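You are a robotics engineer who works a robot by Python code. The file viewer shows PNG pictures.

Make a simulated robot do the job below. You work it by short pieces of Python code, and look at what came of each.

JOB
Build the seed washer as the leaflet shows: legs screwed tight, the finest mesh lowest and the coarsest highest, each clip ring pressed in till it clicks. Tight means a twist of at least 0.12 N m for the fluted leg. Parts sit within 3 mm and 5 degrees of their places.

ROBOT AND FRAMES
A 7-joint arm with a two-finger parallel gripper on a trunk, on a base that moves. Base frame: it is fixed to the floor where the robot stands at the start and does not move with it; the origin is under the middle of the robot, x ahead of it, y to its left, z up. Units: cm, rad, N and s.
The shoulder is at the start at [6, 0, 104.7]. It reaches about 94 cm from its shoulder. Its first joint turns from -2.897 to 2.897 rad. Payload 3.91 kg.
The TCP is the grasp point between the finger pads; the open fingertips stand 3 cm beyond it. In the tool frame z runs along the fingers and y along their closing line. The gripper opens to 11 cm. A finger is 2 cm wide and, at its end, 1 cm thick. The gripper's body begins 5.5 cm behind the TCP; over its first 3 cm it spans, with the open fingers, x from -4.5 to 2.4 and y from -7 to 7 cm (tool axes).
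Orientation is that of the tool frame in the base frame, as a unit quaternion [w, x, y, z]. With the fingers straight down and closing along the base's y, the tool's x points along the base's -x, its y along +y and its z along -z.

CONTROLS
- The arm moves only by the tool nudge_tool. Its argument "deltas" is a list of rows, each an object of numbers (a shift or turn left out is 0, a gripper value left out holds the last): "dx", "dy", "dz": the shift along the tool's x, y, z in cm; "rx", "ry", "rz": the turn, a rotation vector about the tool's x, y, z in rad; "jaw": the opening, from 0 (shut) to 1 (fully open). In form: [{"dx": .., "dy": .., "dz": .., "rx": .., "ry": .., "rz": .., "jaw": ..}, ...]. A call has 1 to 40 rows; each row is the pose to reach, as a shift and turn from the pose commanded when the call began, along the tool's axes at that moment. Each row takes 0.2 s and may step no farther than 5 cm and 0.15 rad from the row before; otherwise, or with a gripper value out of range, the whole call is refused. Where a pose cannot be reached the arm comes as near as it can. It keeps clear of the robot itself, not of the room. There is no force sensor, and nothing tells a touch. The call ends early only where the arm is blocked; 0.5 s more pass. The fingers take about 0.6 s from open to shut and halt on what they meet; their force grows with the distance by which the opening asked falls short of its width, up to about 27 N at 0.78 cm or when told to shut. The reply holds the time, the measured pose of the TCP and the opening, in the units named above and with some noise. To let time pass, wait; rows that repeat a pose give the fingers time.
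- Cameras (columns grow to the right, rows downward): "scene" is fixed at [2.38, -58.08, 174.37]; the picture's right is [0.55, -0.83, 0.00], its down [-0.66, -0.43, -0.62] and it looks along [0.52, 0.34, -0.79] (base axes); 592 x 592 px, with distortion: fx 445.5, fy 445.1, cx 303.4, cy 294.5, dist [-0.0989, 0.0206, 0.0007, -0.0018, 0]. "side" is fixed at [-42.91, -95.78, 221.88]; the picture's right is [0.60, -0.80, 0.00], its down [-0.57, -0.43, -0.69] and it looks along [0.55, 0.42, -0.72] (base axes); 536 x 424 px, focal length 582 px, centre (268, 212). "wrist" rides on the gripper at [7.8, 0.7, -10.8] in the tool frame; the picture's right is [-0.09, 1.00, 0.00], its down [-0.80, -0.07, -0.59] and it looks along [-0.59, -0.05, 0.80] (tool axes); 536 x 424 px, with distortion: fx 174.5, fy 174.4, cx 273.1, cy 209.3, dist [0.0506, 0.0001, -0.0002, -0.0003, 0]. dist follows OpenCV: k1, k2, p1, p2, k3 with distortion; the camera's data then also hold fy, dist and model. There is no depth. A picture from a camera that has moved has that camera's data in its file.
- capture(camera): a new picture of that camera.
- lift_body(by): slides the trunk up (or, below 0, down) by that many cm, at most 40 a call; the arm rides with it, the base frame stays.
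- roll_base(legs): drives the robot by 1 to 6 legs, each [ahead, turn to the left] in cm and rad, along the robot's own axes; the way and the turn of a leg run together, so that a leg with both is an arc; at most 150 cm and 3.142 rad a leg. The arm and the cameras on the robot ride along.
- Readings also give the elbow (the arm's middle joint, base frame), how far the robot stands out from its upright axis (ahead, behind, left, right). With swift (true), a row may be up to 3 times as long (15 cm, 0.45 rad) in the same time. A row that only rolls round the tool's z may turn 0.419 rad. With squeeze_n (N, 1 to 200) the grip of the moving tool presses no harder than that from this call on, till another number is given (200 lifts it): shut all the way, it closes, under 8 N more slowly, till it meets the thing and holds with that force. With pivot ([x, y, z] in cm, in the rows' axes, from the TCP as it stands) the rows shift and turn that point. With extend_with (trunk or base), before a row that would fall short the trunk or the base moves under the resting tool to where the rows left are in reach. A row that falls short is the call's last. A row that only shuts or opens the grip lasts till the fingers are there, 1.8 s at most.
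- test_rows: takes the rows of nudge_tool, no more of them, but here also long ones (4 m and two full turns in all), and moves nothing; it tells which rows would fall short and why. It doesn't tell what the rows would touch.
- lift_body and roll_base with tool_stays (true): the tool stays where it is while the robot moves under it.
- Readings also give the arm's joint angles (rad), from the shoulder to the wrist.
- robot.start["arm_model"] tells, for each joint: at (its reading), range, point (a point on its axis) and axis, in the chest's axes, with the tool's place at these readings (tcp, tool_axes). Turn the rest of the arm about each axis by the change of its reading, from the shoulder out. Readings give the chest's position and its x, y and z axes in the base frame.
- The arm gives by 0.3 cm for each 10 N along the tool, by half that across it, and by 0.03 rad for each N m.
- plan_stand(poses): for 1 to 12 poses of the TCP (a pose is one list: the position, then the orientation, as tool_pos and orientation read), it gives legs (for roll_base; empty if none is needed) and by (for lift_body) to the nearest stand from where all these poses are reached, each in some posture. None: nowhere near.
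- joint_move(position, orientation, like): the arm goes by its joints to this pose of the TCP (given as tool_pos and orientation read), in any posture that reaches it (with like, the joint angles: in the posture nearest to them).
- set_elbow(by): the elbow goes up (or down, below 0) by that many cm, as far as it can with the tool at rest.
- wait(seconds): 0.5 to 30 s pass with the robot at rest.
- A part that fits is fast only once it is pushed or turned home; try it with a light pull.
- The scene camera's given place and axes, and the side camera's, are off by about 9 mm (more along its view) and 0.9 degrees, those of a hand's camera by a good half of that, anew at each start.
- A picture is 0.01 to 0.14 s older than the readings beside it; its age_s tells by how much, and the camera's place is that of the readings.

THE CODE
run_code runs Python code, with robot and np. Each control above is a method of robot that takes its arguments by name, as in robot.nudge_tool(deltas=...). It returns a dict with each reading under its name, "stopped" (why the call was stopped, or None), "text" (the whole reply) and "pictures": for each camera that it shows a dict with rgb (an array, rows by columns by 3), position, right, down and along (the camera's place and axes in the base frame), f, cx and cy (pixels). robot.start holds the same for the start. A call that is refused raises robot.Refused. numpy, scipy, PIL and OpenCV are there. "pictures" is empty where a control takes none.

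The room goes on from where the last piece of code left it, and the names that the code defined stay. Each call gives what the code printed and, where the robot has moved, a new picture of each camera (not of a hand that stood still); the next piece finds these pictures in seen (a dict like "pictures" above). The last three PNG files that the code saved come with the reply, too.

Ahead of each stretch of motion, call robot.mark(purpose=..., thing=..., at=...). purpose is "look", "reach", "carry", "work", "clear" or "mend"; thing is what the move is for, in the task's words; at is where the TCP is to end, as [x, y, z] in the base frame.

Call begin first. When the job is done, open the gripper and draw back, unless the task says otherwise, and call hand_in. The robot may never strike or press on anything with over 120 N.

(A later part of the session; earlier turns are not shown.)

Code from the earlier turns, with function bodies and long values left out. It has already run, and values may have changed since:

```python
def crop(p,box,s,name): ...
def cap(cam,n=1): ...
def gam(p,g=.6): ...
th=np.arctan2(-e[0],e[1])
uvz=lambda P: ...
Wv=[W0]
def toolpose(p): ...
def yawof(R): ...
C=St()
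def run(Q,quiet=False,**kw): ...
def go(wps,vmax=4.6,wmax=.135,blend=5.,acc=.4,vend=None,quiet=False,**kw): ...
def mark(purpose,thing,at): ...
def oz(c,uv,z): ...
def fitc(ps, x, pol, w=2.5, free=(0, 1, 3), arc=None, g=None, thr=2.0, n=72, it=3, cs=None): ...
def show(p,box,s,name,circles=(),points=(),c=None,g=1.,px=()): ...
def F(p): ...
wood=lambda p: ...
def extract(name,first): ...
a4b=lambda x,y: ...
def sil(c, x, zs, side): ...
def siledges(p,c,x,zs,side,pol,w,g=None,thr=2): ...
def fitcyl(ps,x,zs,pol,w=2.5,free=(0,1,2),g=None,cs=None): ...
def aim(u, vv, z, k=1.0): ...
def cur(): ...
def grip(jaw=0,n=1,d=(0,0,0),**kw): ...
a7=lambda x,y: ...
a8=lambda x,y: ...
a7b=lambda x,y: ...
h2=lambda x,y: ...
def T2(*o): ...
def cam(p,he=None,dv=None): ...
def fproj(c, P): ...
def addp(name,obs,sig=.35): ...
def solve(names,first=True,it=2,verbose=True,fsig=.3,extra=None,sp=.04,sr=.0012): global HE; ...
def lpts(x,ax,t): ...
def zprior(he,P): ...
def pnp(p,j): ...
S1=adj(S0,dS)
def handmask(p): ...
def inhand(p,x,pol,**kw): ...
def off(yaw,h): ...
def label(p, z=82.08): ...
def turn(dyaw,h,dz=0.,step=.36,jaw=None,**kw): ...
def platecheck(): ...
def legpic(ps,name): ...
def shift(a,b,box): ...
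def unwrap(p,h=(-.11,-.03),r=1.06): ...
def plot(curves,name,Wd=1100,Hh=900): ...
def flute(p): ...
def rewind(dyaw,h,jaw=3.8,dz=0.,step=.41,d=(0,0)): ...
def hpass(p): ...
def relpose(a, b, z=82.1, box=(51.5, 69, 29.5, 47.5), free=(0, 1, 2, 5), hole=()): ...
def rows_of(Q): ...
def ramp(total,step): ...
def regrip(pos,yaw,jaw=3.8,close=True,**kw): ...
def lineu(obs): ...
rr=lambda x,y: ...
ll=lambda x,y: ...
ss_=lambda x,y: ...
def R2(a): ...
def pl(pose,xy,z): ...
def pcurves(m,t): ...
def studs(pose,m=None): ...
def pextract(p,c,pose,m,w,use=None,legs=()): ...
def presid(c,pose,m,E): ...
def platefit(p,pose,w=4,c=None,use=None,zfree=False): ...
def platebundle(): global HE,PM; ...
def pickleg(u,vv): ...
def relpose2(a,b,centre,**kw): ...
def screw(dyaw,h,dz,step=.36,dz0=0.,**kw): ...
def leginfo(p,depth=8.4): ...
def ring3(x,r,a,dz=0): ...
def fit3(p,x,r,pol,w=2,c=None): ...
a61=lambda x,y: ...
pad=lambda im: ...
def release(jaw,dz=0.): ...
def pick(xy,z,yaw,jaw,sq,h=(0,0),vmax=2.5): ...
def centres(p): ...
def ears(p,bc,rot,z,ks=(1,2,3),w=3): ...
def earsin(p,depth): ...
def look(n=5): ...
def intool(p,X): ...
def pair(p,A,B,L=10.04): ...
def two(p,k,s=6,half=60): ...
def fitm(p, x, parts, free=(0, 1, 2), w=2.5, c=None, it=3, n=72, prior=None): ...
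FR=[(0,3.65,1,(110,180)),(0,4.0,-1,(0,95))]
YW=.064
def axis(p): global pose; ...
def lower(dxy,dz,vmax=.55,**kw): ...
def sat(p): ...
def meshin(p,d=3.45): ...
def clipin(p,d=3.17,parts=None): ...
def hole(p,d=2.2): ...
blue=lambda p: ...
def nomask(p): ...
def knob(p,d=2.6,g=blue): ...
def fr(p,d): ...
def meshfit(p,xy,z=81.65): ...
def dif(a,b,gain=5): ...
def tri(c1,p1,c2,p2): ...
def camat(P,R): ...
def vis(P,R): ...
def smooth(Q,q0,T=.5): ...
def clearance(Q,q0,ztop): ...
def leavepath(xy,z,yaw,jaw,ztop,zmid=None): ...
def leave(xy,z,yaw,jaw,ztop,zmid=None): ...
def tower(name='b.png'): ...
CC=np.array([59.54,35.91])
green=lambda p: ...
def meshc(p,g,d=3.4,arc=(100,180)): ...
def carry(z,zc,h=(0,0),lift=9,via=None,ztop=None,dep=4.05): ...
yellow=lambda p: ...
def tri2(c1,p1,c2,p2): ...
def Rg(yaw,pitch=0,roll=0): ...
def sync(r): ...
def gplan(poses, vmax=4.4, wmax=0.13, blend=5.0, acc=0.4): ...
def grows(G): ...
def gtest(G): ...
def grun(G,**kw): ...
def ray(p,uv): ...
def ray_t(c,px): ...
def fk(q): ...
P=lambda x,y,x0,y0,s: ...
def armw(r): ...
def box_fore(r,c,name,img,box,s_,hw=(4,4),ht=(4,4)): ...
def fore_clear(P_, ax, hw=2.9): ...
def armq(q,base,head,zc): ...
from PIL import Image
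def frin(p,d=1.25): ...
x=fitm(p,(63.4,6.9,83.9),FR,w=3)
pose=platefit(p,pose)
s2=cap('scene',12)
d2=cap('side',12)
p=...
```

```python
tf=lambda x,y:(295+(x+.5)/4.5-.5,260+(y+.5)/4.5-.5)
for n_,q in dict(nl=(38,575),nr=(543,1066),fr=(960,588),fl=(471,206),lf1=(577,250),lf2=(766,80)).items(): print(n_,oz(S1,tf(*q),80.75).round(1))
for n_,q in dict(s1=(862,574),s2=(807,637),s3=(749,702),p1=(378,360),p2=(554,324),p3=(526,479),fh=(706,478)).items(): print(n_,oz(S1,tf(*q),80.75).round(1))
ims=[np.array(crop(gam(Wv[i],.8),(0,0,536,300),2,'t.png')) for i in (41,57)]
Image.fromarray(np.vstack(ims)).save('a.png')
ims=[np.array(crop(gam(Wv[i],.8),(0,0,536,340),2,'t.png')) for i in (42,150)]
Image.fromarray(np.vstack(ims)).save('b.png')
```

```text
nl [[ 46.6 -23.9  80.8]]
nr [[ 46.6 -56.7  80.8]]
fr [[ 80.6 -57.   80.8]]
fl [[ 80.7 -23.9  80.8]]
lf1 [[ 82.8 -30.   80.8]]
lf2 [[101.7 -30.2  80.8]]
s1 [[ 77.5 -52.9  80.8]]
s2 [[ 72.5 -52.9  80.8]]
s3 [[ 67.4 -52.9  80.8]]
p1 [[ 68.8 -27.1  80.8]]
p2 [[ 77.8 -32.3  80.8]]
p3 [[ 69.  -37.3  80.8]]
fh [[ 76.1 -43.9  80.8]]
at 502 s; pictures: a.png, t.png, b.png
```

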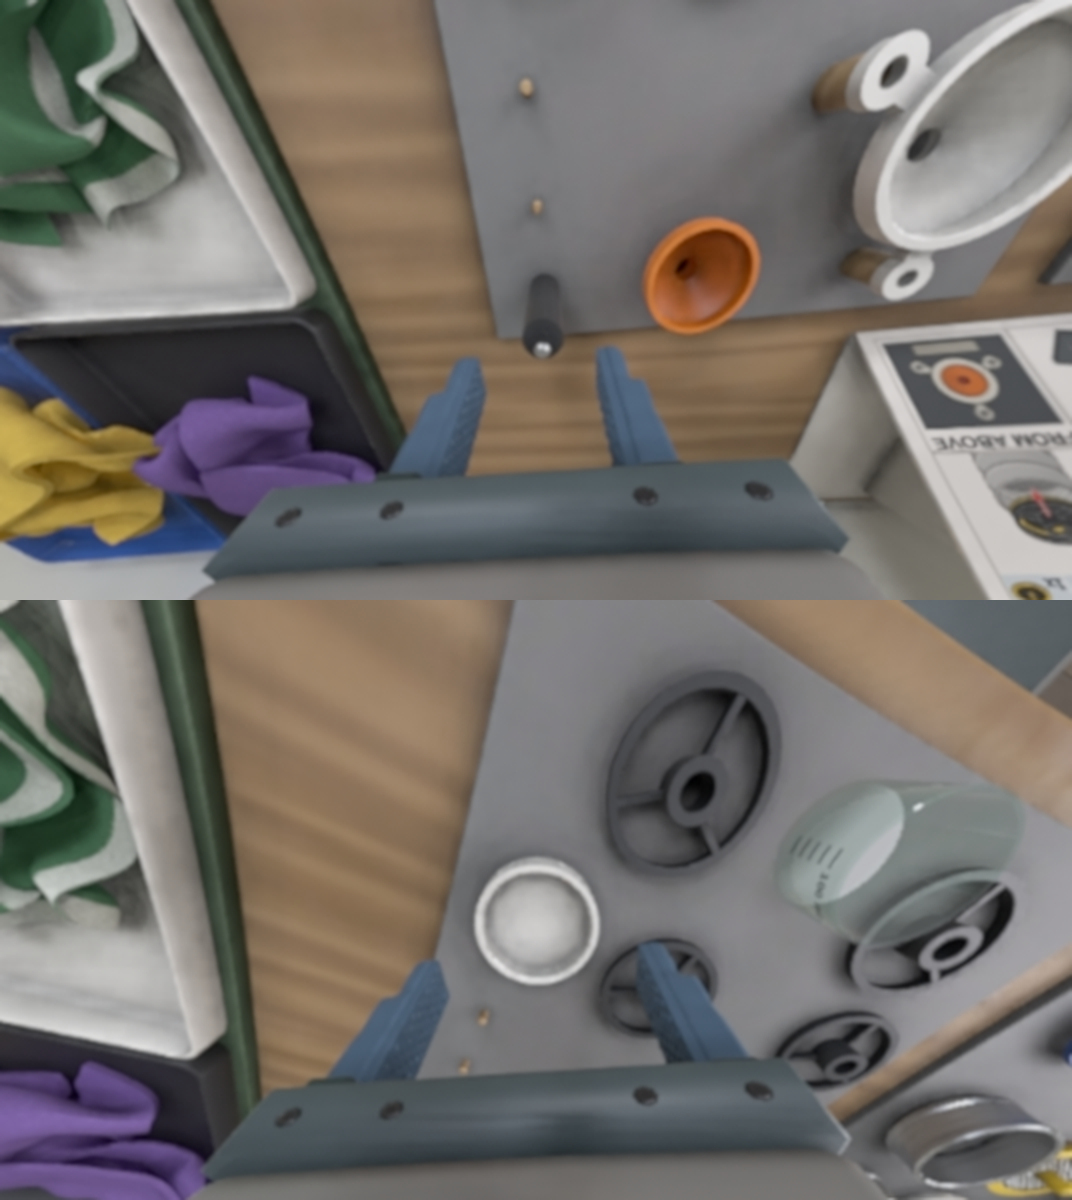

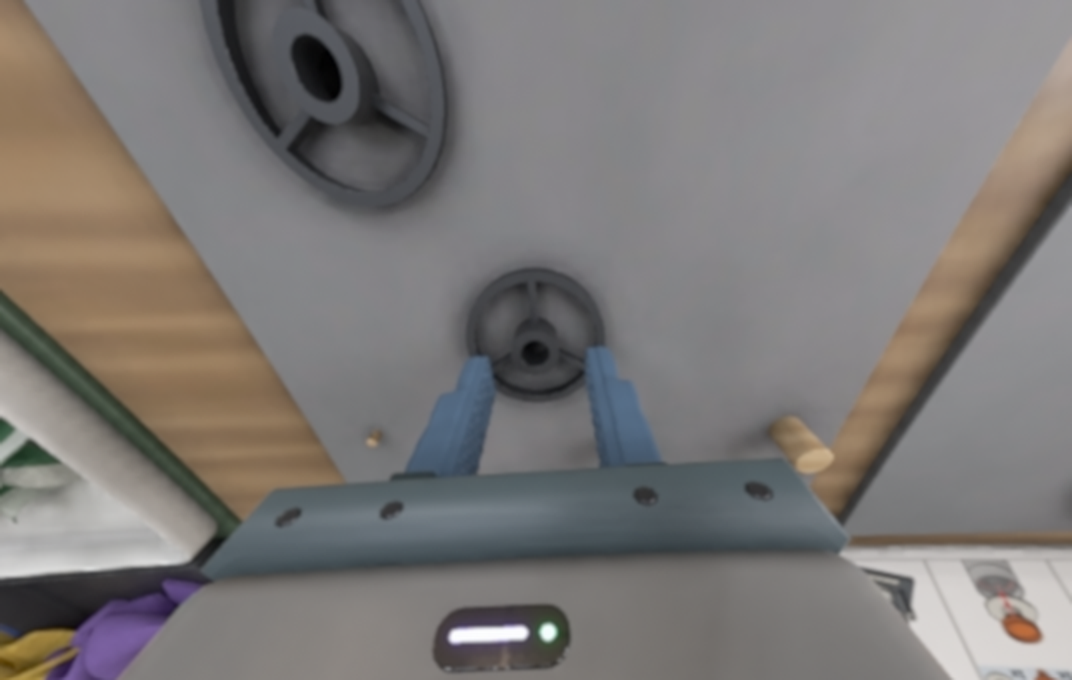

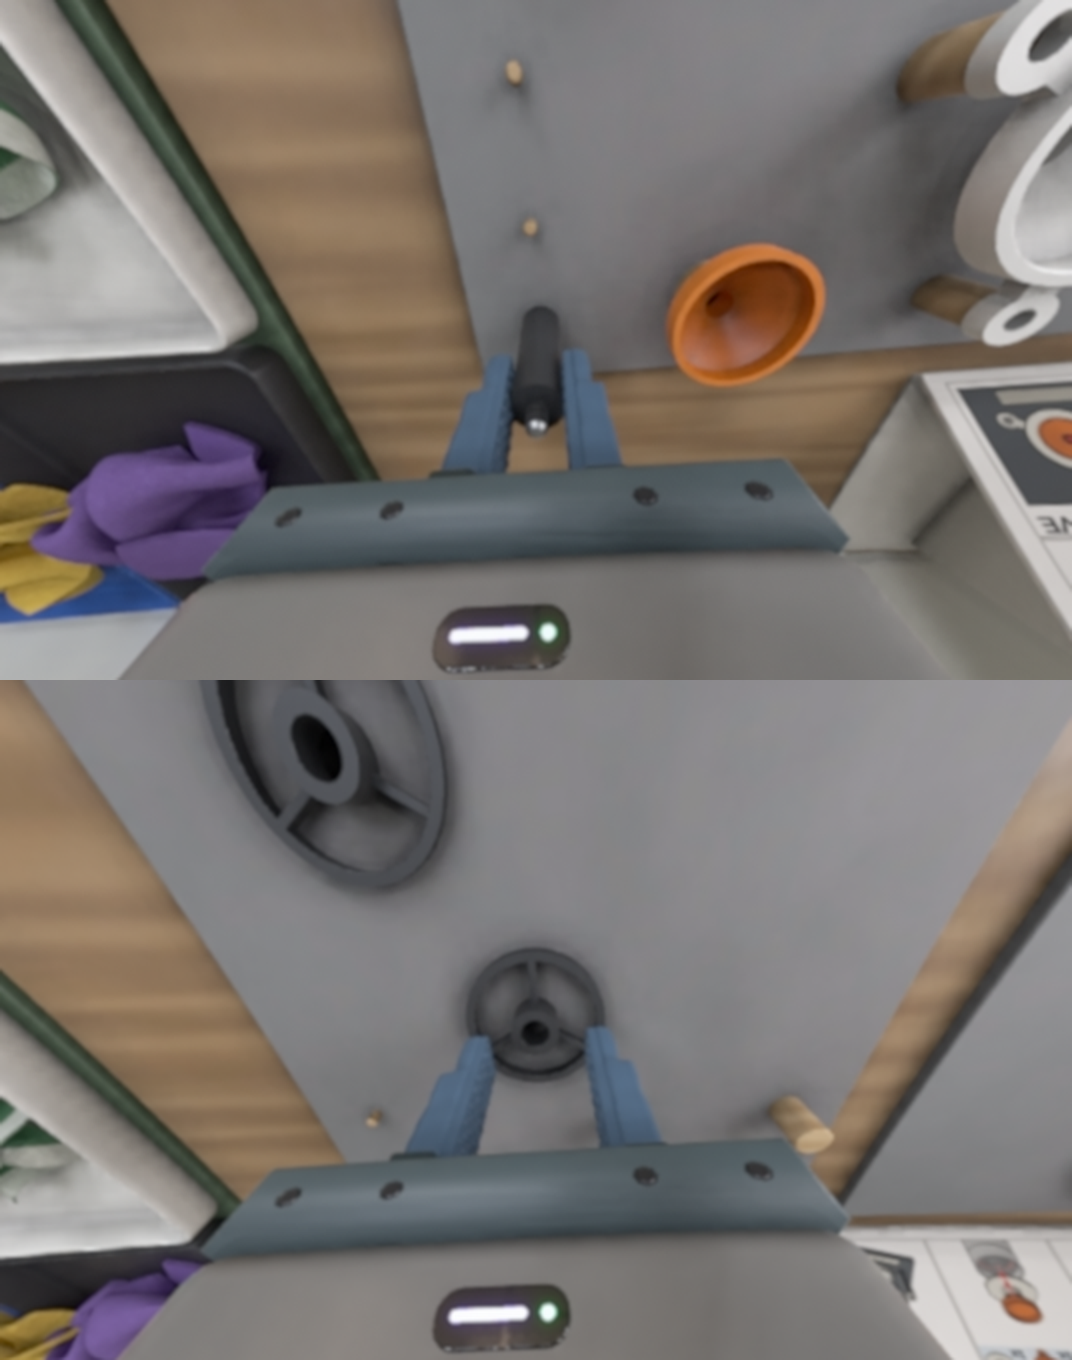

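```python
release(9.5)
mark('mend','funnel, to clear the mat',(76.2,-43.9,86.8))
p=leave((76.2,-43.9),91,0,7.6,100.1)
show(p,(150,40,400,260),4,'b.png')
org=lambda p:(p['f32'][...,0]-p['f32'][...,2])
import itertools
x=fitc(p,(76.2,-43.9,85.3,2.9),-1,w=4,free=(0,1,3),g=org,arc=(0,90)); print(x,fitc.q)
for i in (41,42,183,184,180): show(Wv[i],(0,0,536,424),1,'t.png')
xx=fitc([p,Wv[41],Wv[42]],x,-1,w=3,free=(0,1,2,3),g=org,arc=(0,80)); print(xx,fitc.q)
show(p,(150,40,400,260),4,'b.png',circles=[xx])
```

```text
tip clearance 2.34
t 508.0 at [ 75.839 -44.041  90.629] err [-0.361 -0.141 -0.371] yaw 0.000 e -0.0034 tilt [0.002 0.006] open 7.67 q [0.614, 0.981, 0.01, 1.281, -0.003, 0.883, -0.592] chest z 112.54
view 191
[ 76.491 -43.739  85.3     2.957] (36, 0.05)
[ 76.46  -43.769  85.293   2.95 ] (96, 0.23)
at 508 s; pictures: scene, wrist, side, t.png, b.png
```

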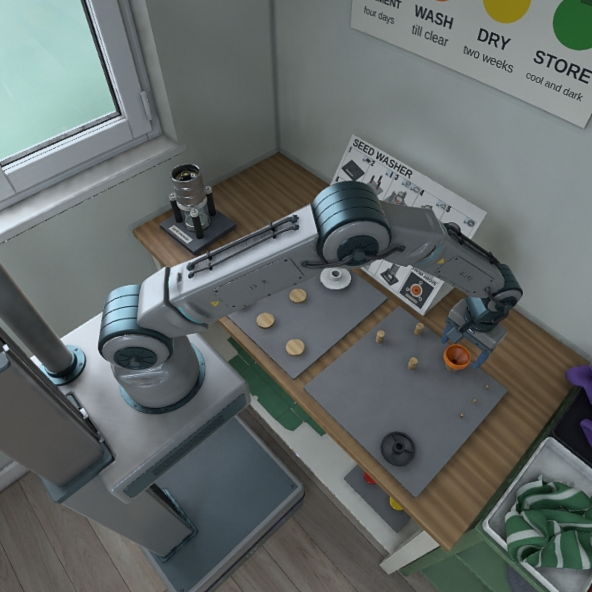

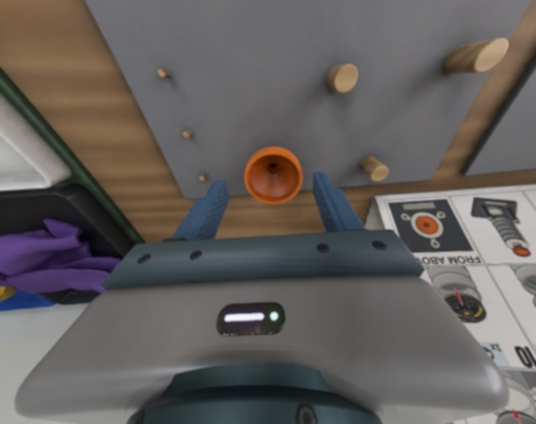

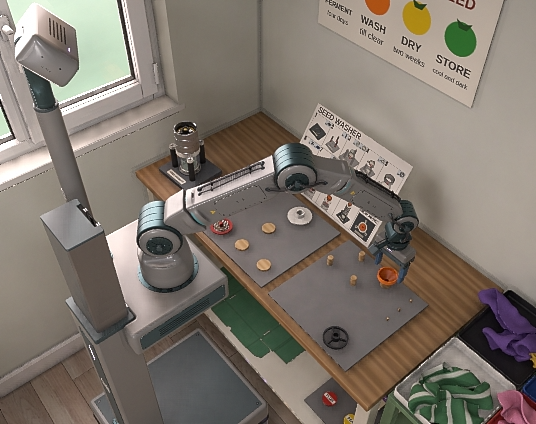

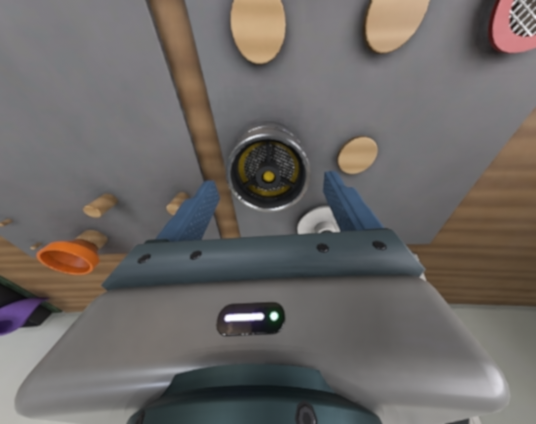

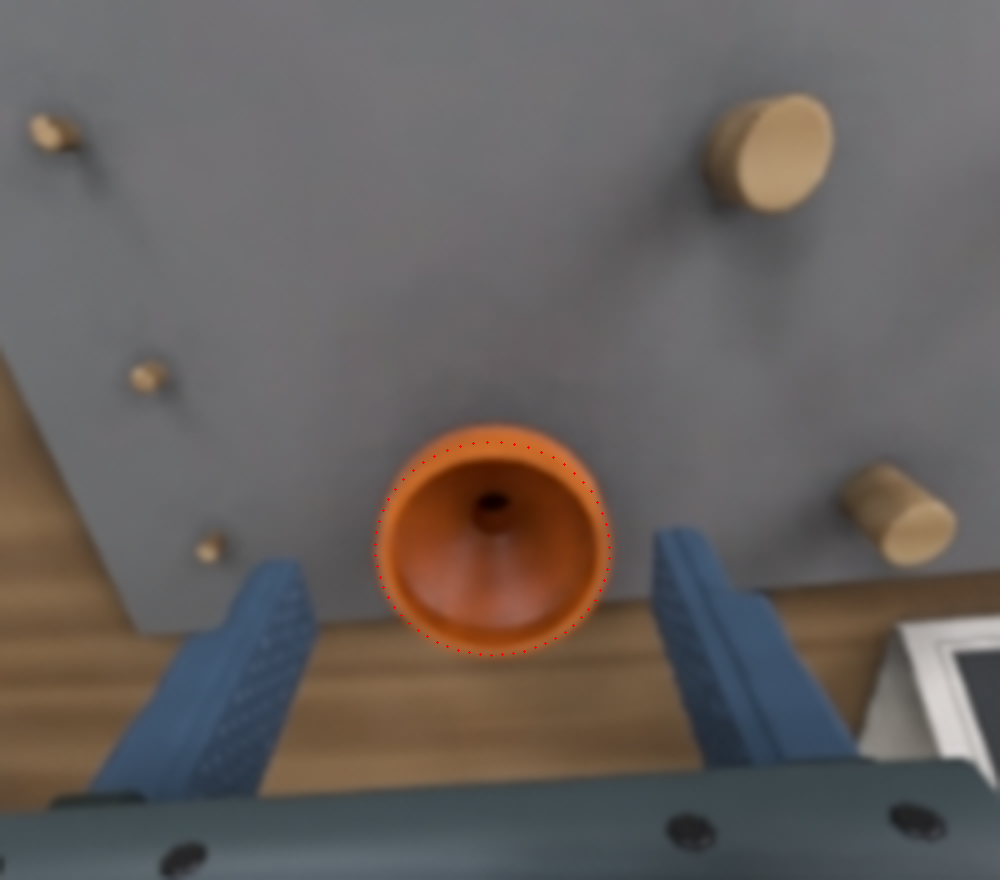

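```python
FUN=[(0,2.95,-1,(0,90),org)]
p=pick((76.45,-43.75),86.65,0,7.3,15); print(C.r['opening'],C.m)
x=fitm(p,(*C.m[:2],85.3),FUN,w=3); print(x,intool(p,x),fitm.q); FIN0=intool(p,x); FZ0=C.m[2]
assert 5.5<C.r['opening']<6.1
go([(None,None,93)],vmax=1.8)
p=look(8); x=fitm(p,(*C.m[:2],C.m[2]-1.35),FUN,w=3); print(intool(p,x),fitm.q)
s2=cap('scene',12); d2=cap('side',12)
a=np.array(crop(gam(s2,.8),(430,315,500,385),10,'t.png')); b=np.array(crop(gam(d2,.8),(360,235,420,295),700/60,'t.png'))
Image.fromarray(np.hstack([a,b])).save('a.png'); show(p,(150,40,400,260),4,'b.png')
```

```text
t 510.3 at [ 76.334 -43.662  86.611] err [-0.477 -0.054 -0.41 ] yaw 0.000 e -0.0029 tilt [-0.001  0.007] open 5.87 q [0.602, 1.058, 0.01, 1.253, -0.003, 0.836, -0.579] chest z 112.54
view 192
5.87 [ 76.334 -43.662  86.611]
[ 76.366 -43.675  85.26 ] [-0.033 -0.022  1.351] [(36, -0.01, 0.1)]
t 511.7 at [ 76.349 -43.717  92.685] err [-0.461 -0.108 -0.315] yaw 0.000 e -0.0024 tilt [-0.     0.006] open 5.84 q [0.604, 0.958, 0.01, 1.265, -0.003, 0.923, -0.579] chest z 112.54
view 193
[-0.064 -0.027  1.376] [(33, 0.05, 0.13)]
at 512 s; pictures: scene, wrist, side, t.png, a.png, b.png
```

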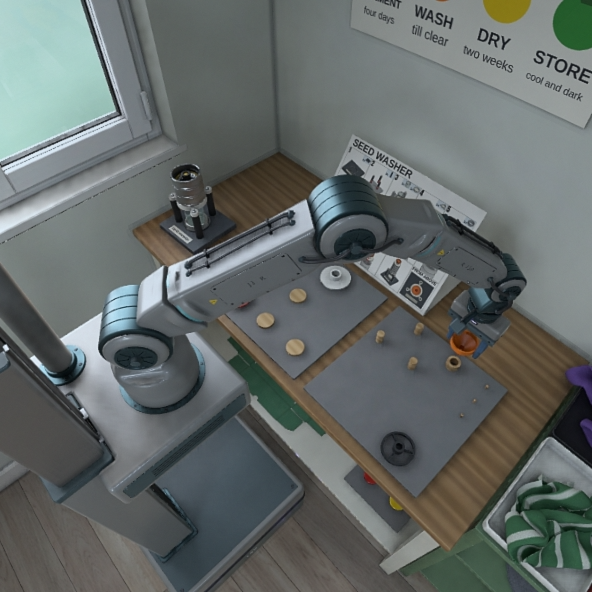

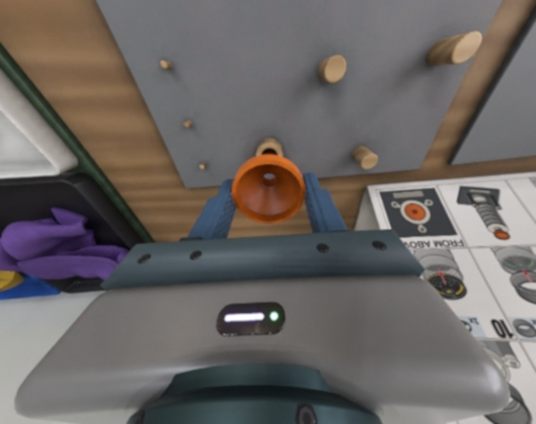

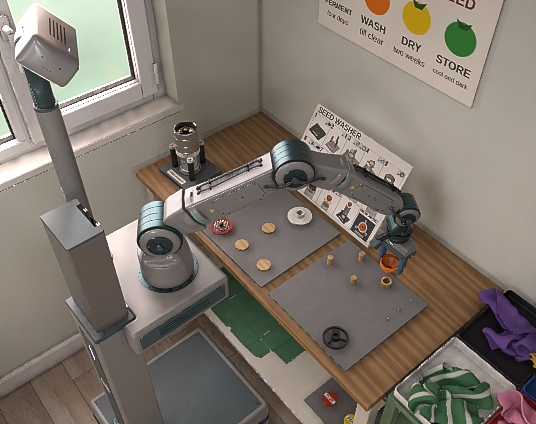

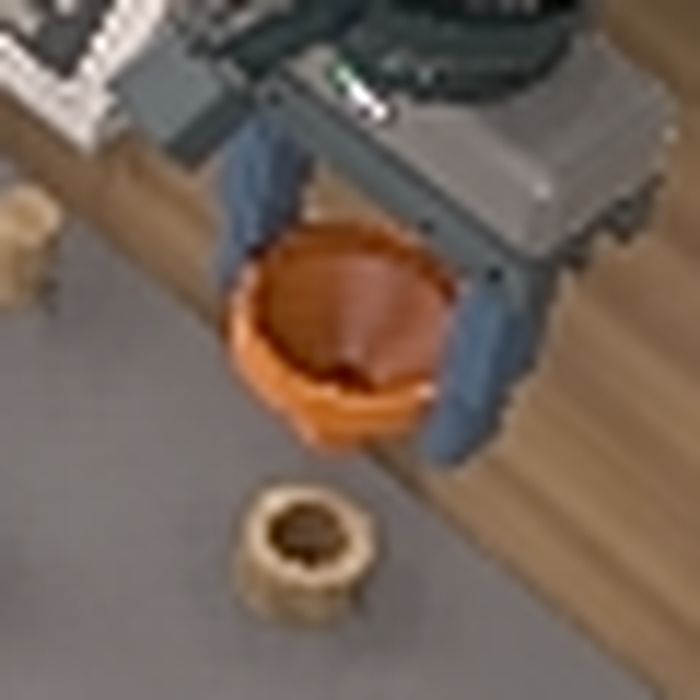

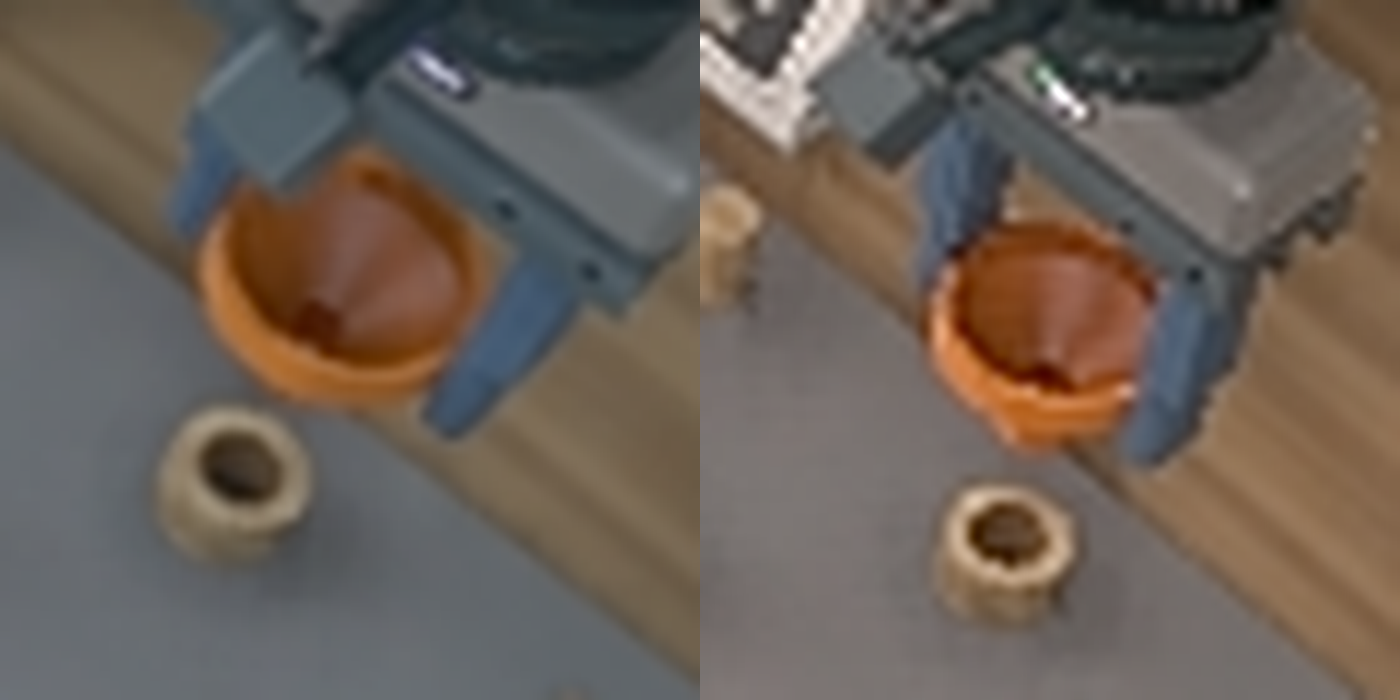

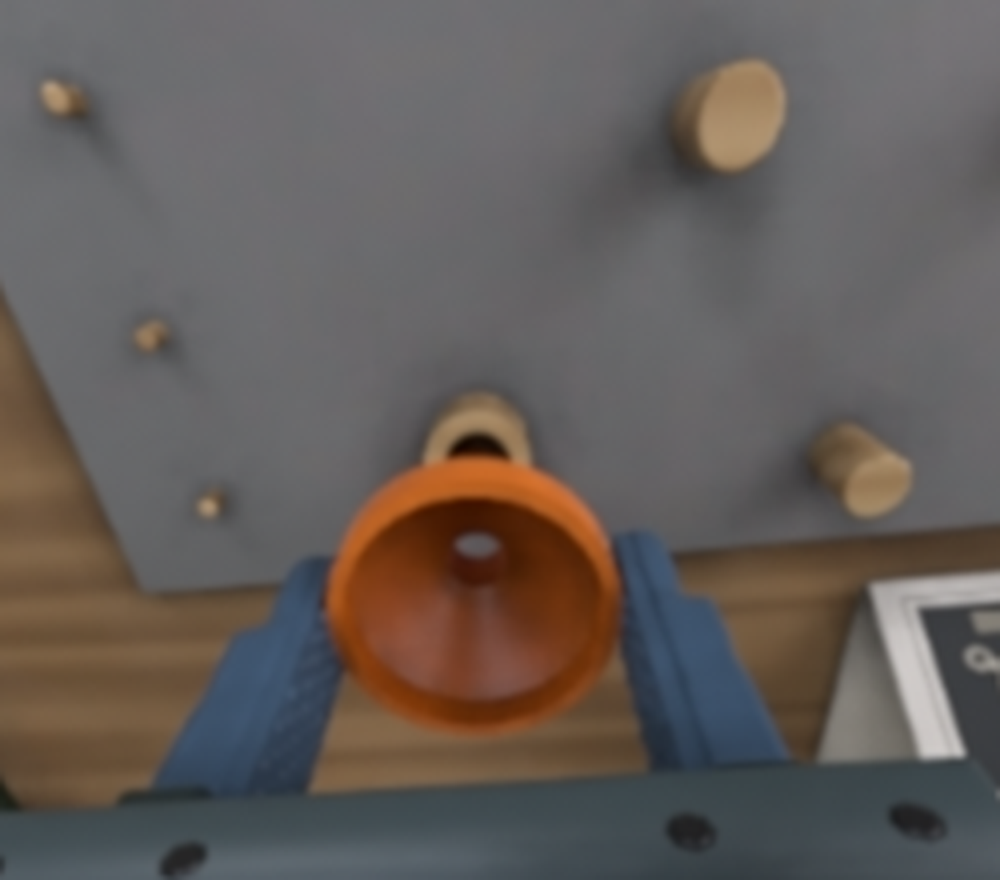

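```python
p=Wv[193]; c=cam(p); x=fitm(p,(*C.m[:2],C.m[2]-1.35),FUN,w=3)
q=lambda X,Y:(150+(X+.5)/4-.5,40+(Y+.5)/4-.5)
for dz in (3,3.5,4,4.5):
    print(dz,[ (oz(c,q(*e),x[2]-dz)[0][:2]-x[:2]).round(2) for e in ((478,558),(455,545),(502,545),(478,532),(478,586))])
# stud and socket heights
for i,pts in ((191,dict(s3=((65,133),(45,130)),p1=None)),):
    pass
c2=cam(Wv[191])
for h in (.5,.7,.9,1.1): print(h,oz(c2,q(44,130),80.75+h)[0].round(2),oz(c2,q(66,135),80.75)[0].round(2),oz(c,q(57,97),80.75+h)[0].round(2))
for h in (1.5,2,2.5): print('socket',h,oz(c,q(424,455),80.75+h)[0].round(2),oz(c,q(532,455),80.75+h)[0].round(2),oz(c,q(478,408),80.75+h)[0].round(2))
print('peg',fitc([Wv[191],p],(69,-37.2,84,.85),-1,free=(0,1,2,3),w=3,g=org),fitc.q)
mark('mend','funnel, to clear the mat',(75.5,19.5,86.5))
go([(71,-25,94),(71.5,10,92.5),(75.5,19.5,90),(75.5,19.5,87.1)],blend=[8,8,2],vmax=4)
p=look(8); show(p,(150,40,400,260),4,'b.png')
```

```text
3 [array([-0.02,  0.01]), array([-0.4, -0.5]), array([-0.3,  0.6]), array([-0.68,  0.08]), array([ 0.74, -0.07])]
3.5 [array([ 0.24, -0.03]), array([-0.16, -0.55]), array([-0.06,  0.59]), array([-0.45,  0.04]), array([ 1.02, -0.11])]
4 [array([ 0.49, -0.07]), array([ 0.08, -0.61]), array([0.19, 0.57]), array([-0.22,  0.01]), array([ 1.3 , -0.15])]
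4.5 [array([ 0.75, -0.11]), array([ 0.32, -0.66]), array([0.43, 0.55]), array([ 0.02, -0.03]), array([ 1.57, -0.19])]
0.5 [ 67.38 -52.78  81.25] [ 67.47 -52.58  80.75] [ 67.24 -52.88  81.25]
0.7 [ 67.39 -52.68  81.45] [ 67.47 -52.58  80.75] [ 67.26 -52.79  81.45]
0.9 [ 67.4  -52.58  81.65] [ 67.47 -52.58  80.75] [ 67.27 -52.69  81.65]
1.1 [ 67.4  -52.48  81.85] [ 67.47 -52.58  80.75] [ 67.28 -52.6   81.85]
socket 1.5 [ 75.9  -45.44  82.25] [ 76.2  -42.18  82.25] [ 74.69 -43.67  82.25]
socket 2 [ 75.74 -45.38  82.75] [ 76.02 -42.19  82.75] [ 74.55 -43.64  82.75]
socket 2.5 [ 75.57 -45.31  83.25] [ 75.85 -42.2   83.25] [ 74.41 -43.62  83.25]
peg [ 68.944 -37.882  85.584   0.813] (141, 0.27)
t 515.9 at [75.691 19.445 87.286] err [ 0.191 -0.055  0.186] yaw 0.000 e -0.0031 tilt [0.004 0.009] open 5.84 q [-0.497, 0.956, -0.023, 1.464, 0.04, 0.714, 0.469] chest z 112.54
view 194
at 516 s; pictures: scene, wrist, side, b.png
```

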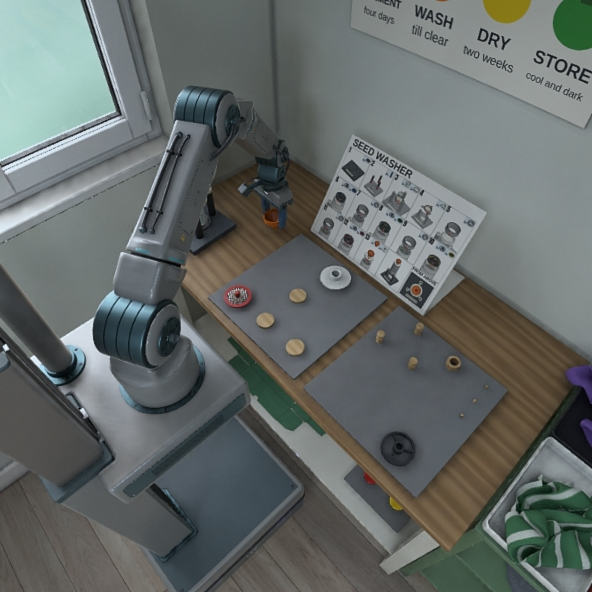

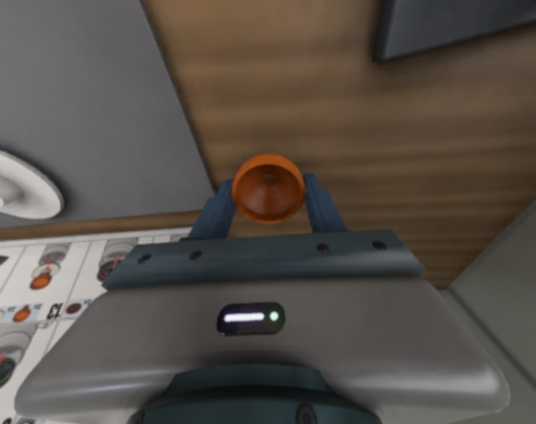

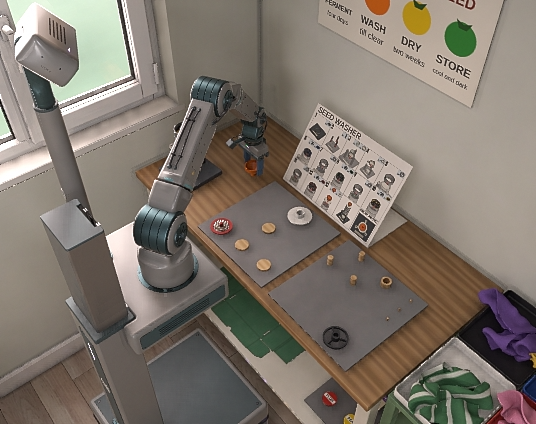

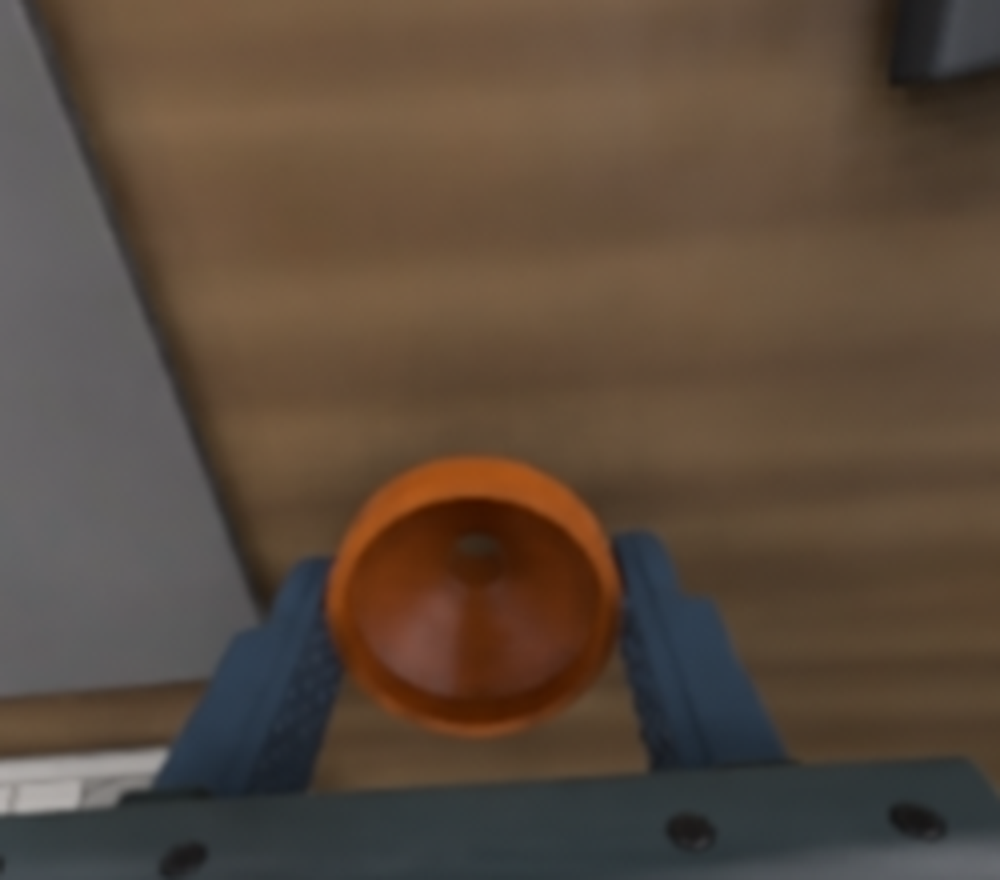

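```python
def zmeas(n=6):
    return np.mean([uvz(toolpose(robot.capture(camera='wrist')['pictures']['wrist'])[0]) for _ in range(n)],0)
q=cur(); run([np.r_[q[:2],q[2]-d,q[3:]] for d in (.3,.6,.85)]); print(zmeas(),cur())
grip(0,n=1,d=(0,0,-.25),quiet=True); print(zmeas(),cur())
p=look(8); x=fitm(p,(*C.m[:2],C.m[2]-1.35),FUN,w=3); print(intool(p,x),fitm.q); show(p,(150,40,400,260),4,'b.png')
```

```text
t 516.8 at [75.691 19.465 86.297] err [ 0.191 -0.035  0.047] yaw 0.000 e -0.0044 tilt [0.004 0.008] open 5.84 q [-0.497, 0.972, -0.023, 1.466, 0.04, 0.698, 0.469] chest z 112.54
[75.691 19.465 86.297] [75.5  19.5  86.25  0.    0.  ]
[75.532 19.538 85.975] [75.5 19.5 86.   0.   0. ]
view 195
[-0.303 -0.103  1.616] [(36, -0.01, 0.11)]
at 517 s; pictures: scene, wrist, side, b.png
```

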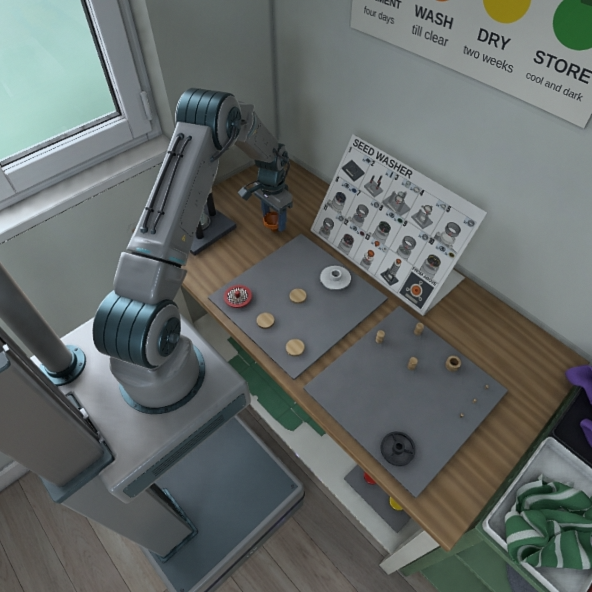

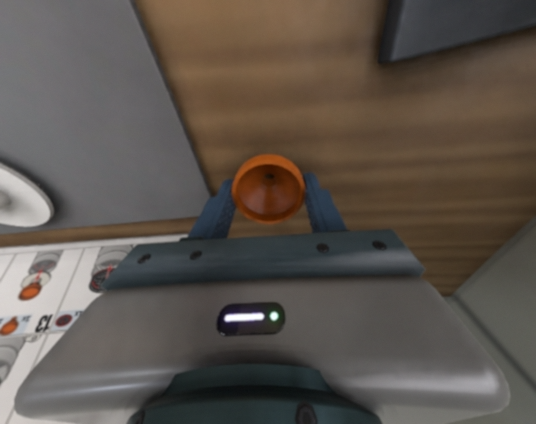

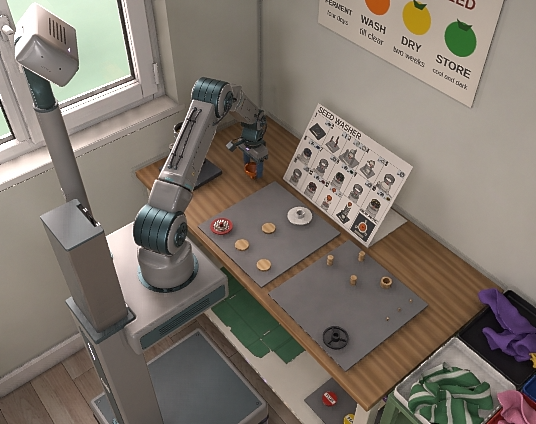

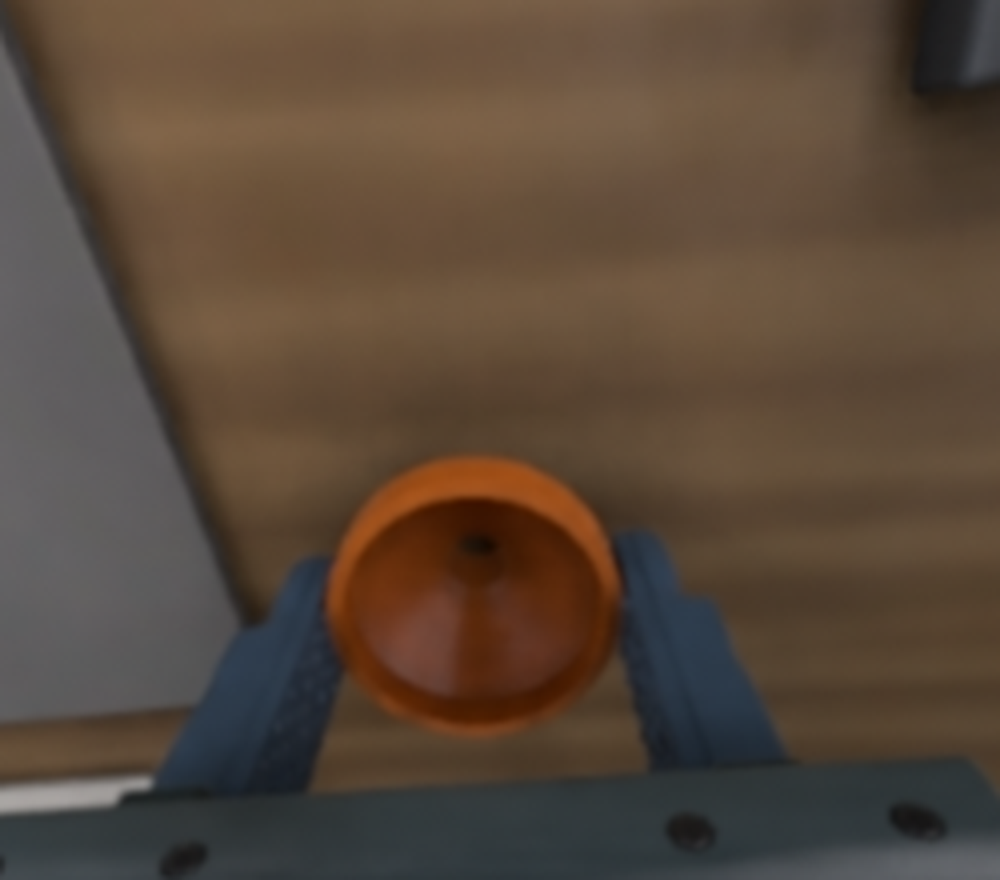

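```python
grip(0,n=1,d=(0,0,-.3)); print(C.r['tool_pos'])
p=look(8); show(p,(150,40,400,260),4,'b.png')
```

```text
t 518.0 at [75.537 19.46  85.679] err [ 0.037 -0.04  -0.021] yaw 0.000 e -0.0040 tilt [0.003 0.008] open 5.84 q [-0.497, 0.979, -0.023, 1.468, 0.04, 0.688, 0.471] chest z 112.54
[77.77, 1.49, 85.58]
view 196
at 518 s; pictures: scene, wrist, side, b.png
```

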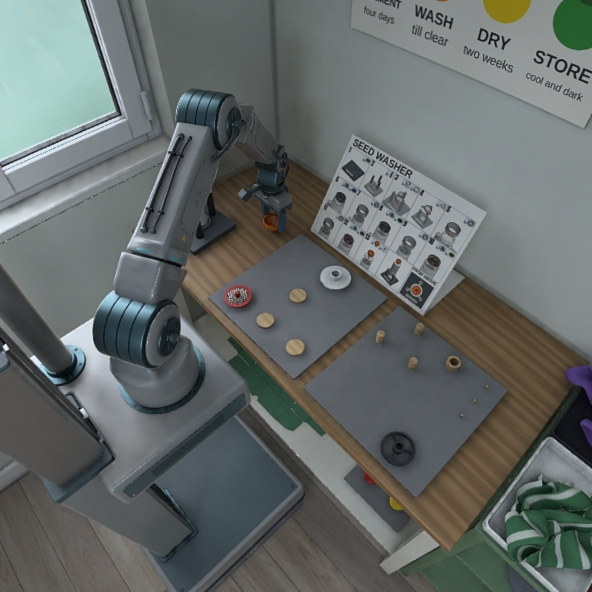

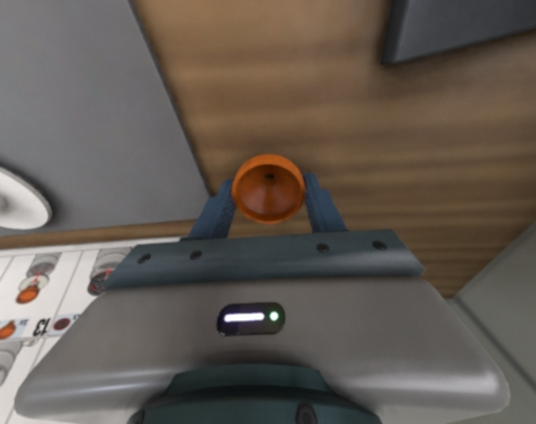

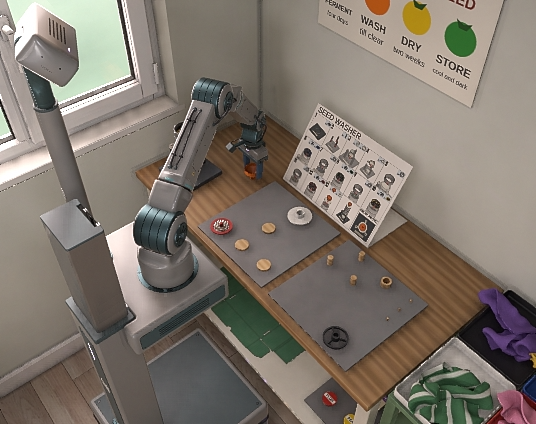

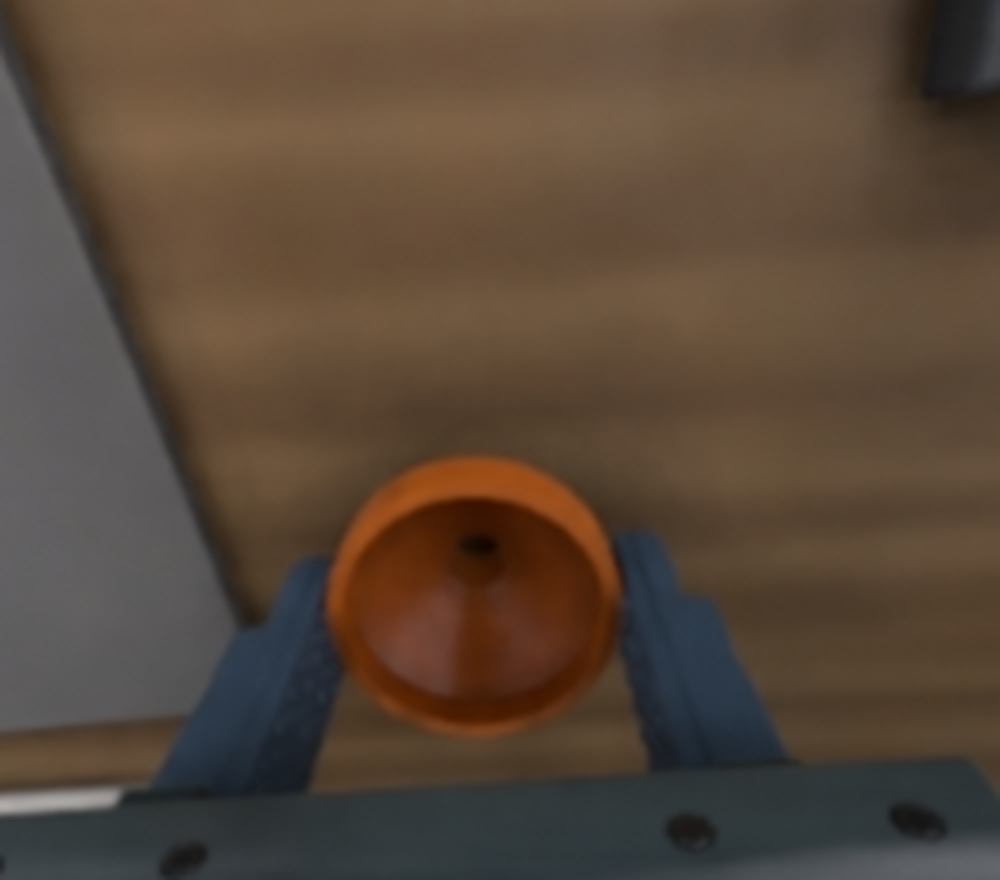

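```python
grip(0,n=1,d=(0,0,-.3)); print(C.r['tool_pos'])
p=look(8); show(p,(150,40,400,260),4,'b.png')
```

```text
t 518.5 at [75.635 19.42  85.505] err [ 0.135 -0.08   0.105] yaw 0.000 e -0.0035 tilt [0.002 0.009] open 5.84 q [-0.496, 0.984, -0.021, 1.463, 0.04, 0.689, 0.468] chest z 112.55
[78.0, 1.39, 85.54]
view 197
at 519 s; pictures: scene, wrist, side, b.png
```

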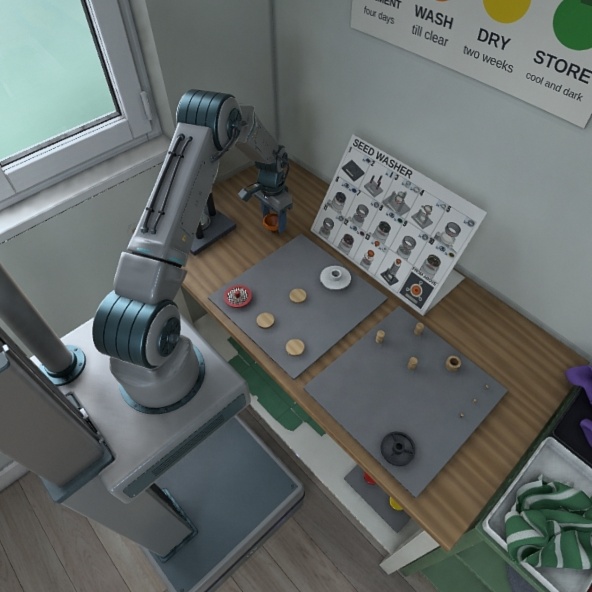

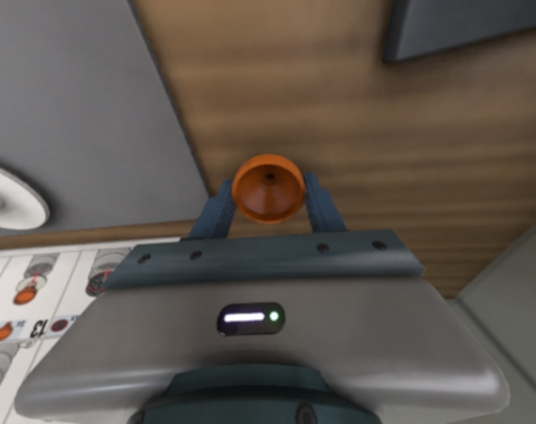

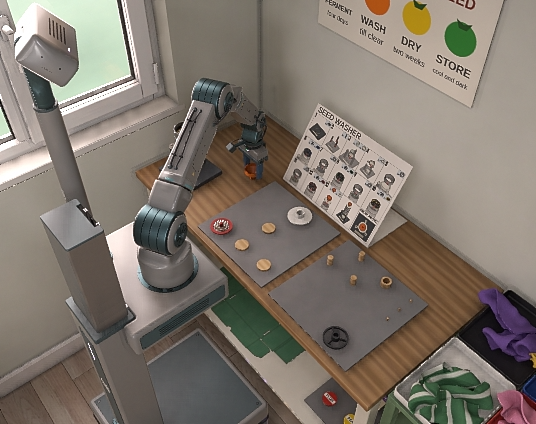

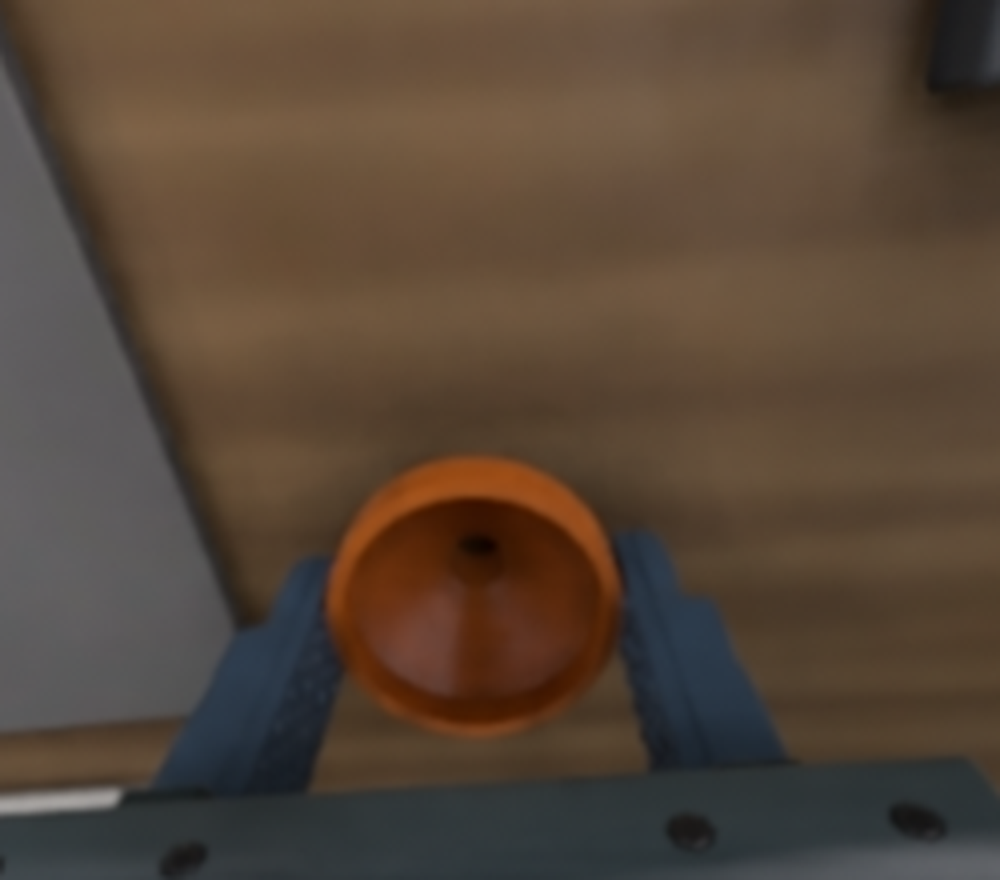

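```python
e=cur(); e[4]=6.3; e2=e.copy(); e2[4]=7.4
run([e,e,e2])
p=look(8); show(p,(150,40,400,260),4,'b.png')
```

```text
t 519.7 at [75.379 19.379 85.399] err [-0.121 -0.121 -0.001] yaw 0.000 e -0.0037 tilt [0.001 0.009] open 7.44 q [-0.496, 0.986, -0.021, 1.463, 0.04, 0.688, 0.469] chest z 112.54
view 198
at 520 s; pictures: scene, wrist, side, b.png
```

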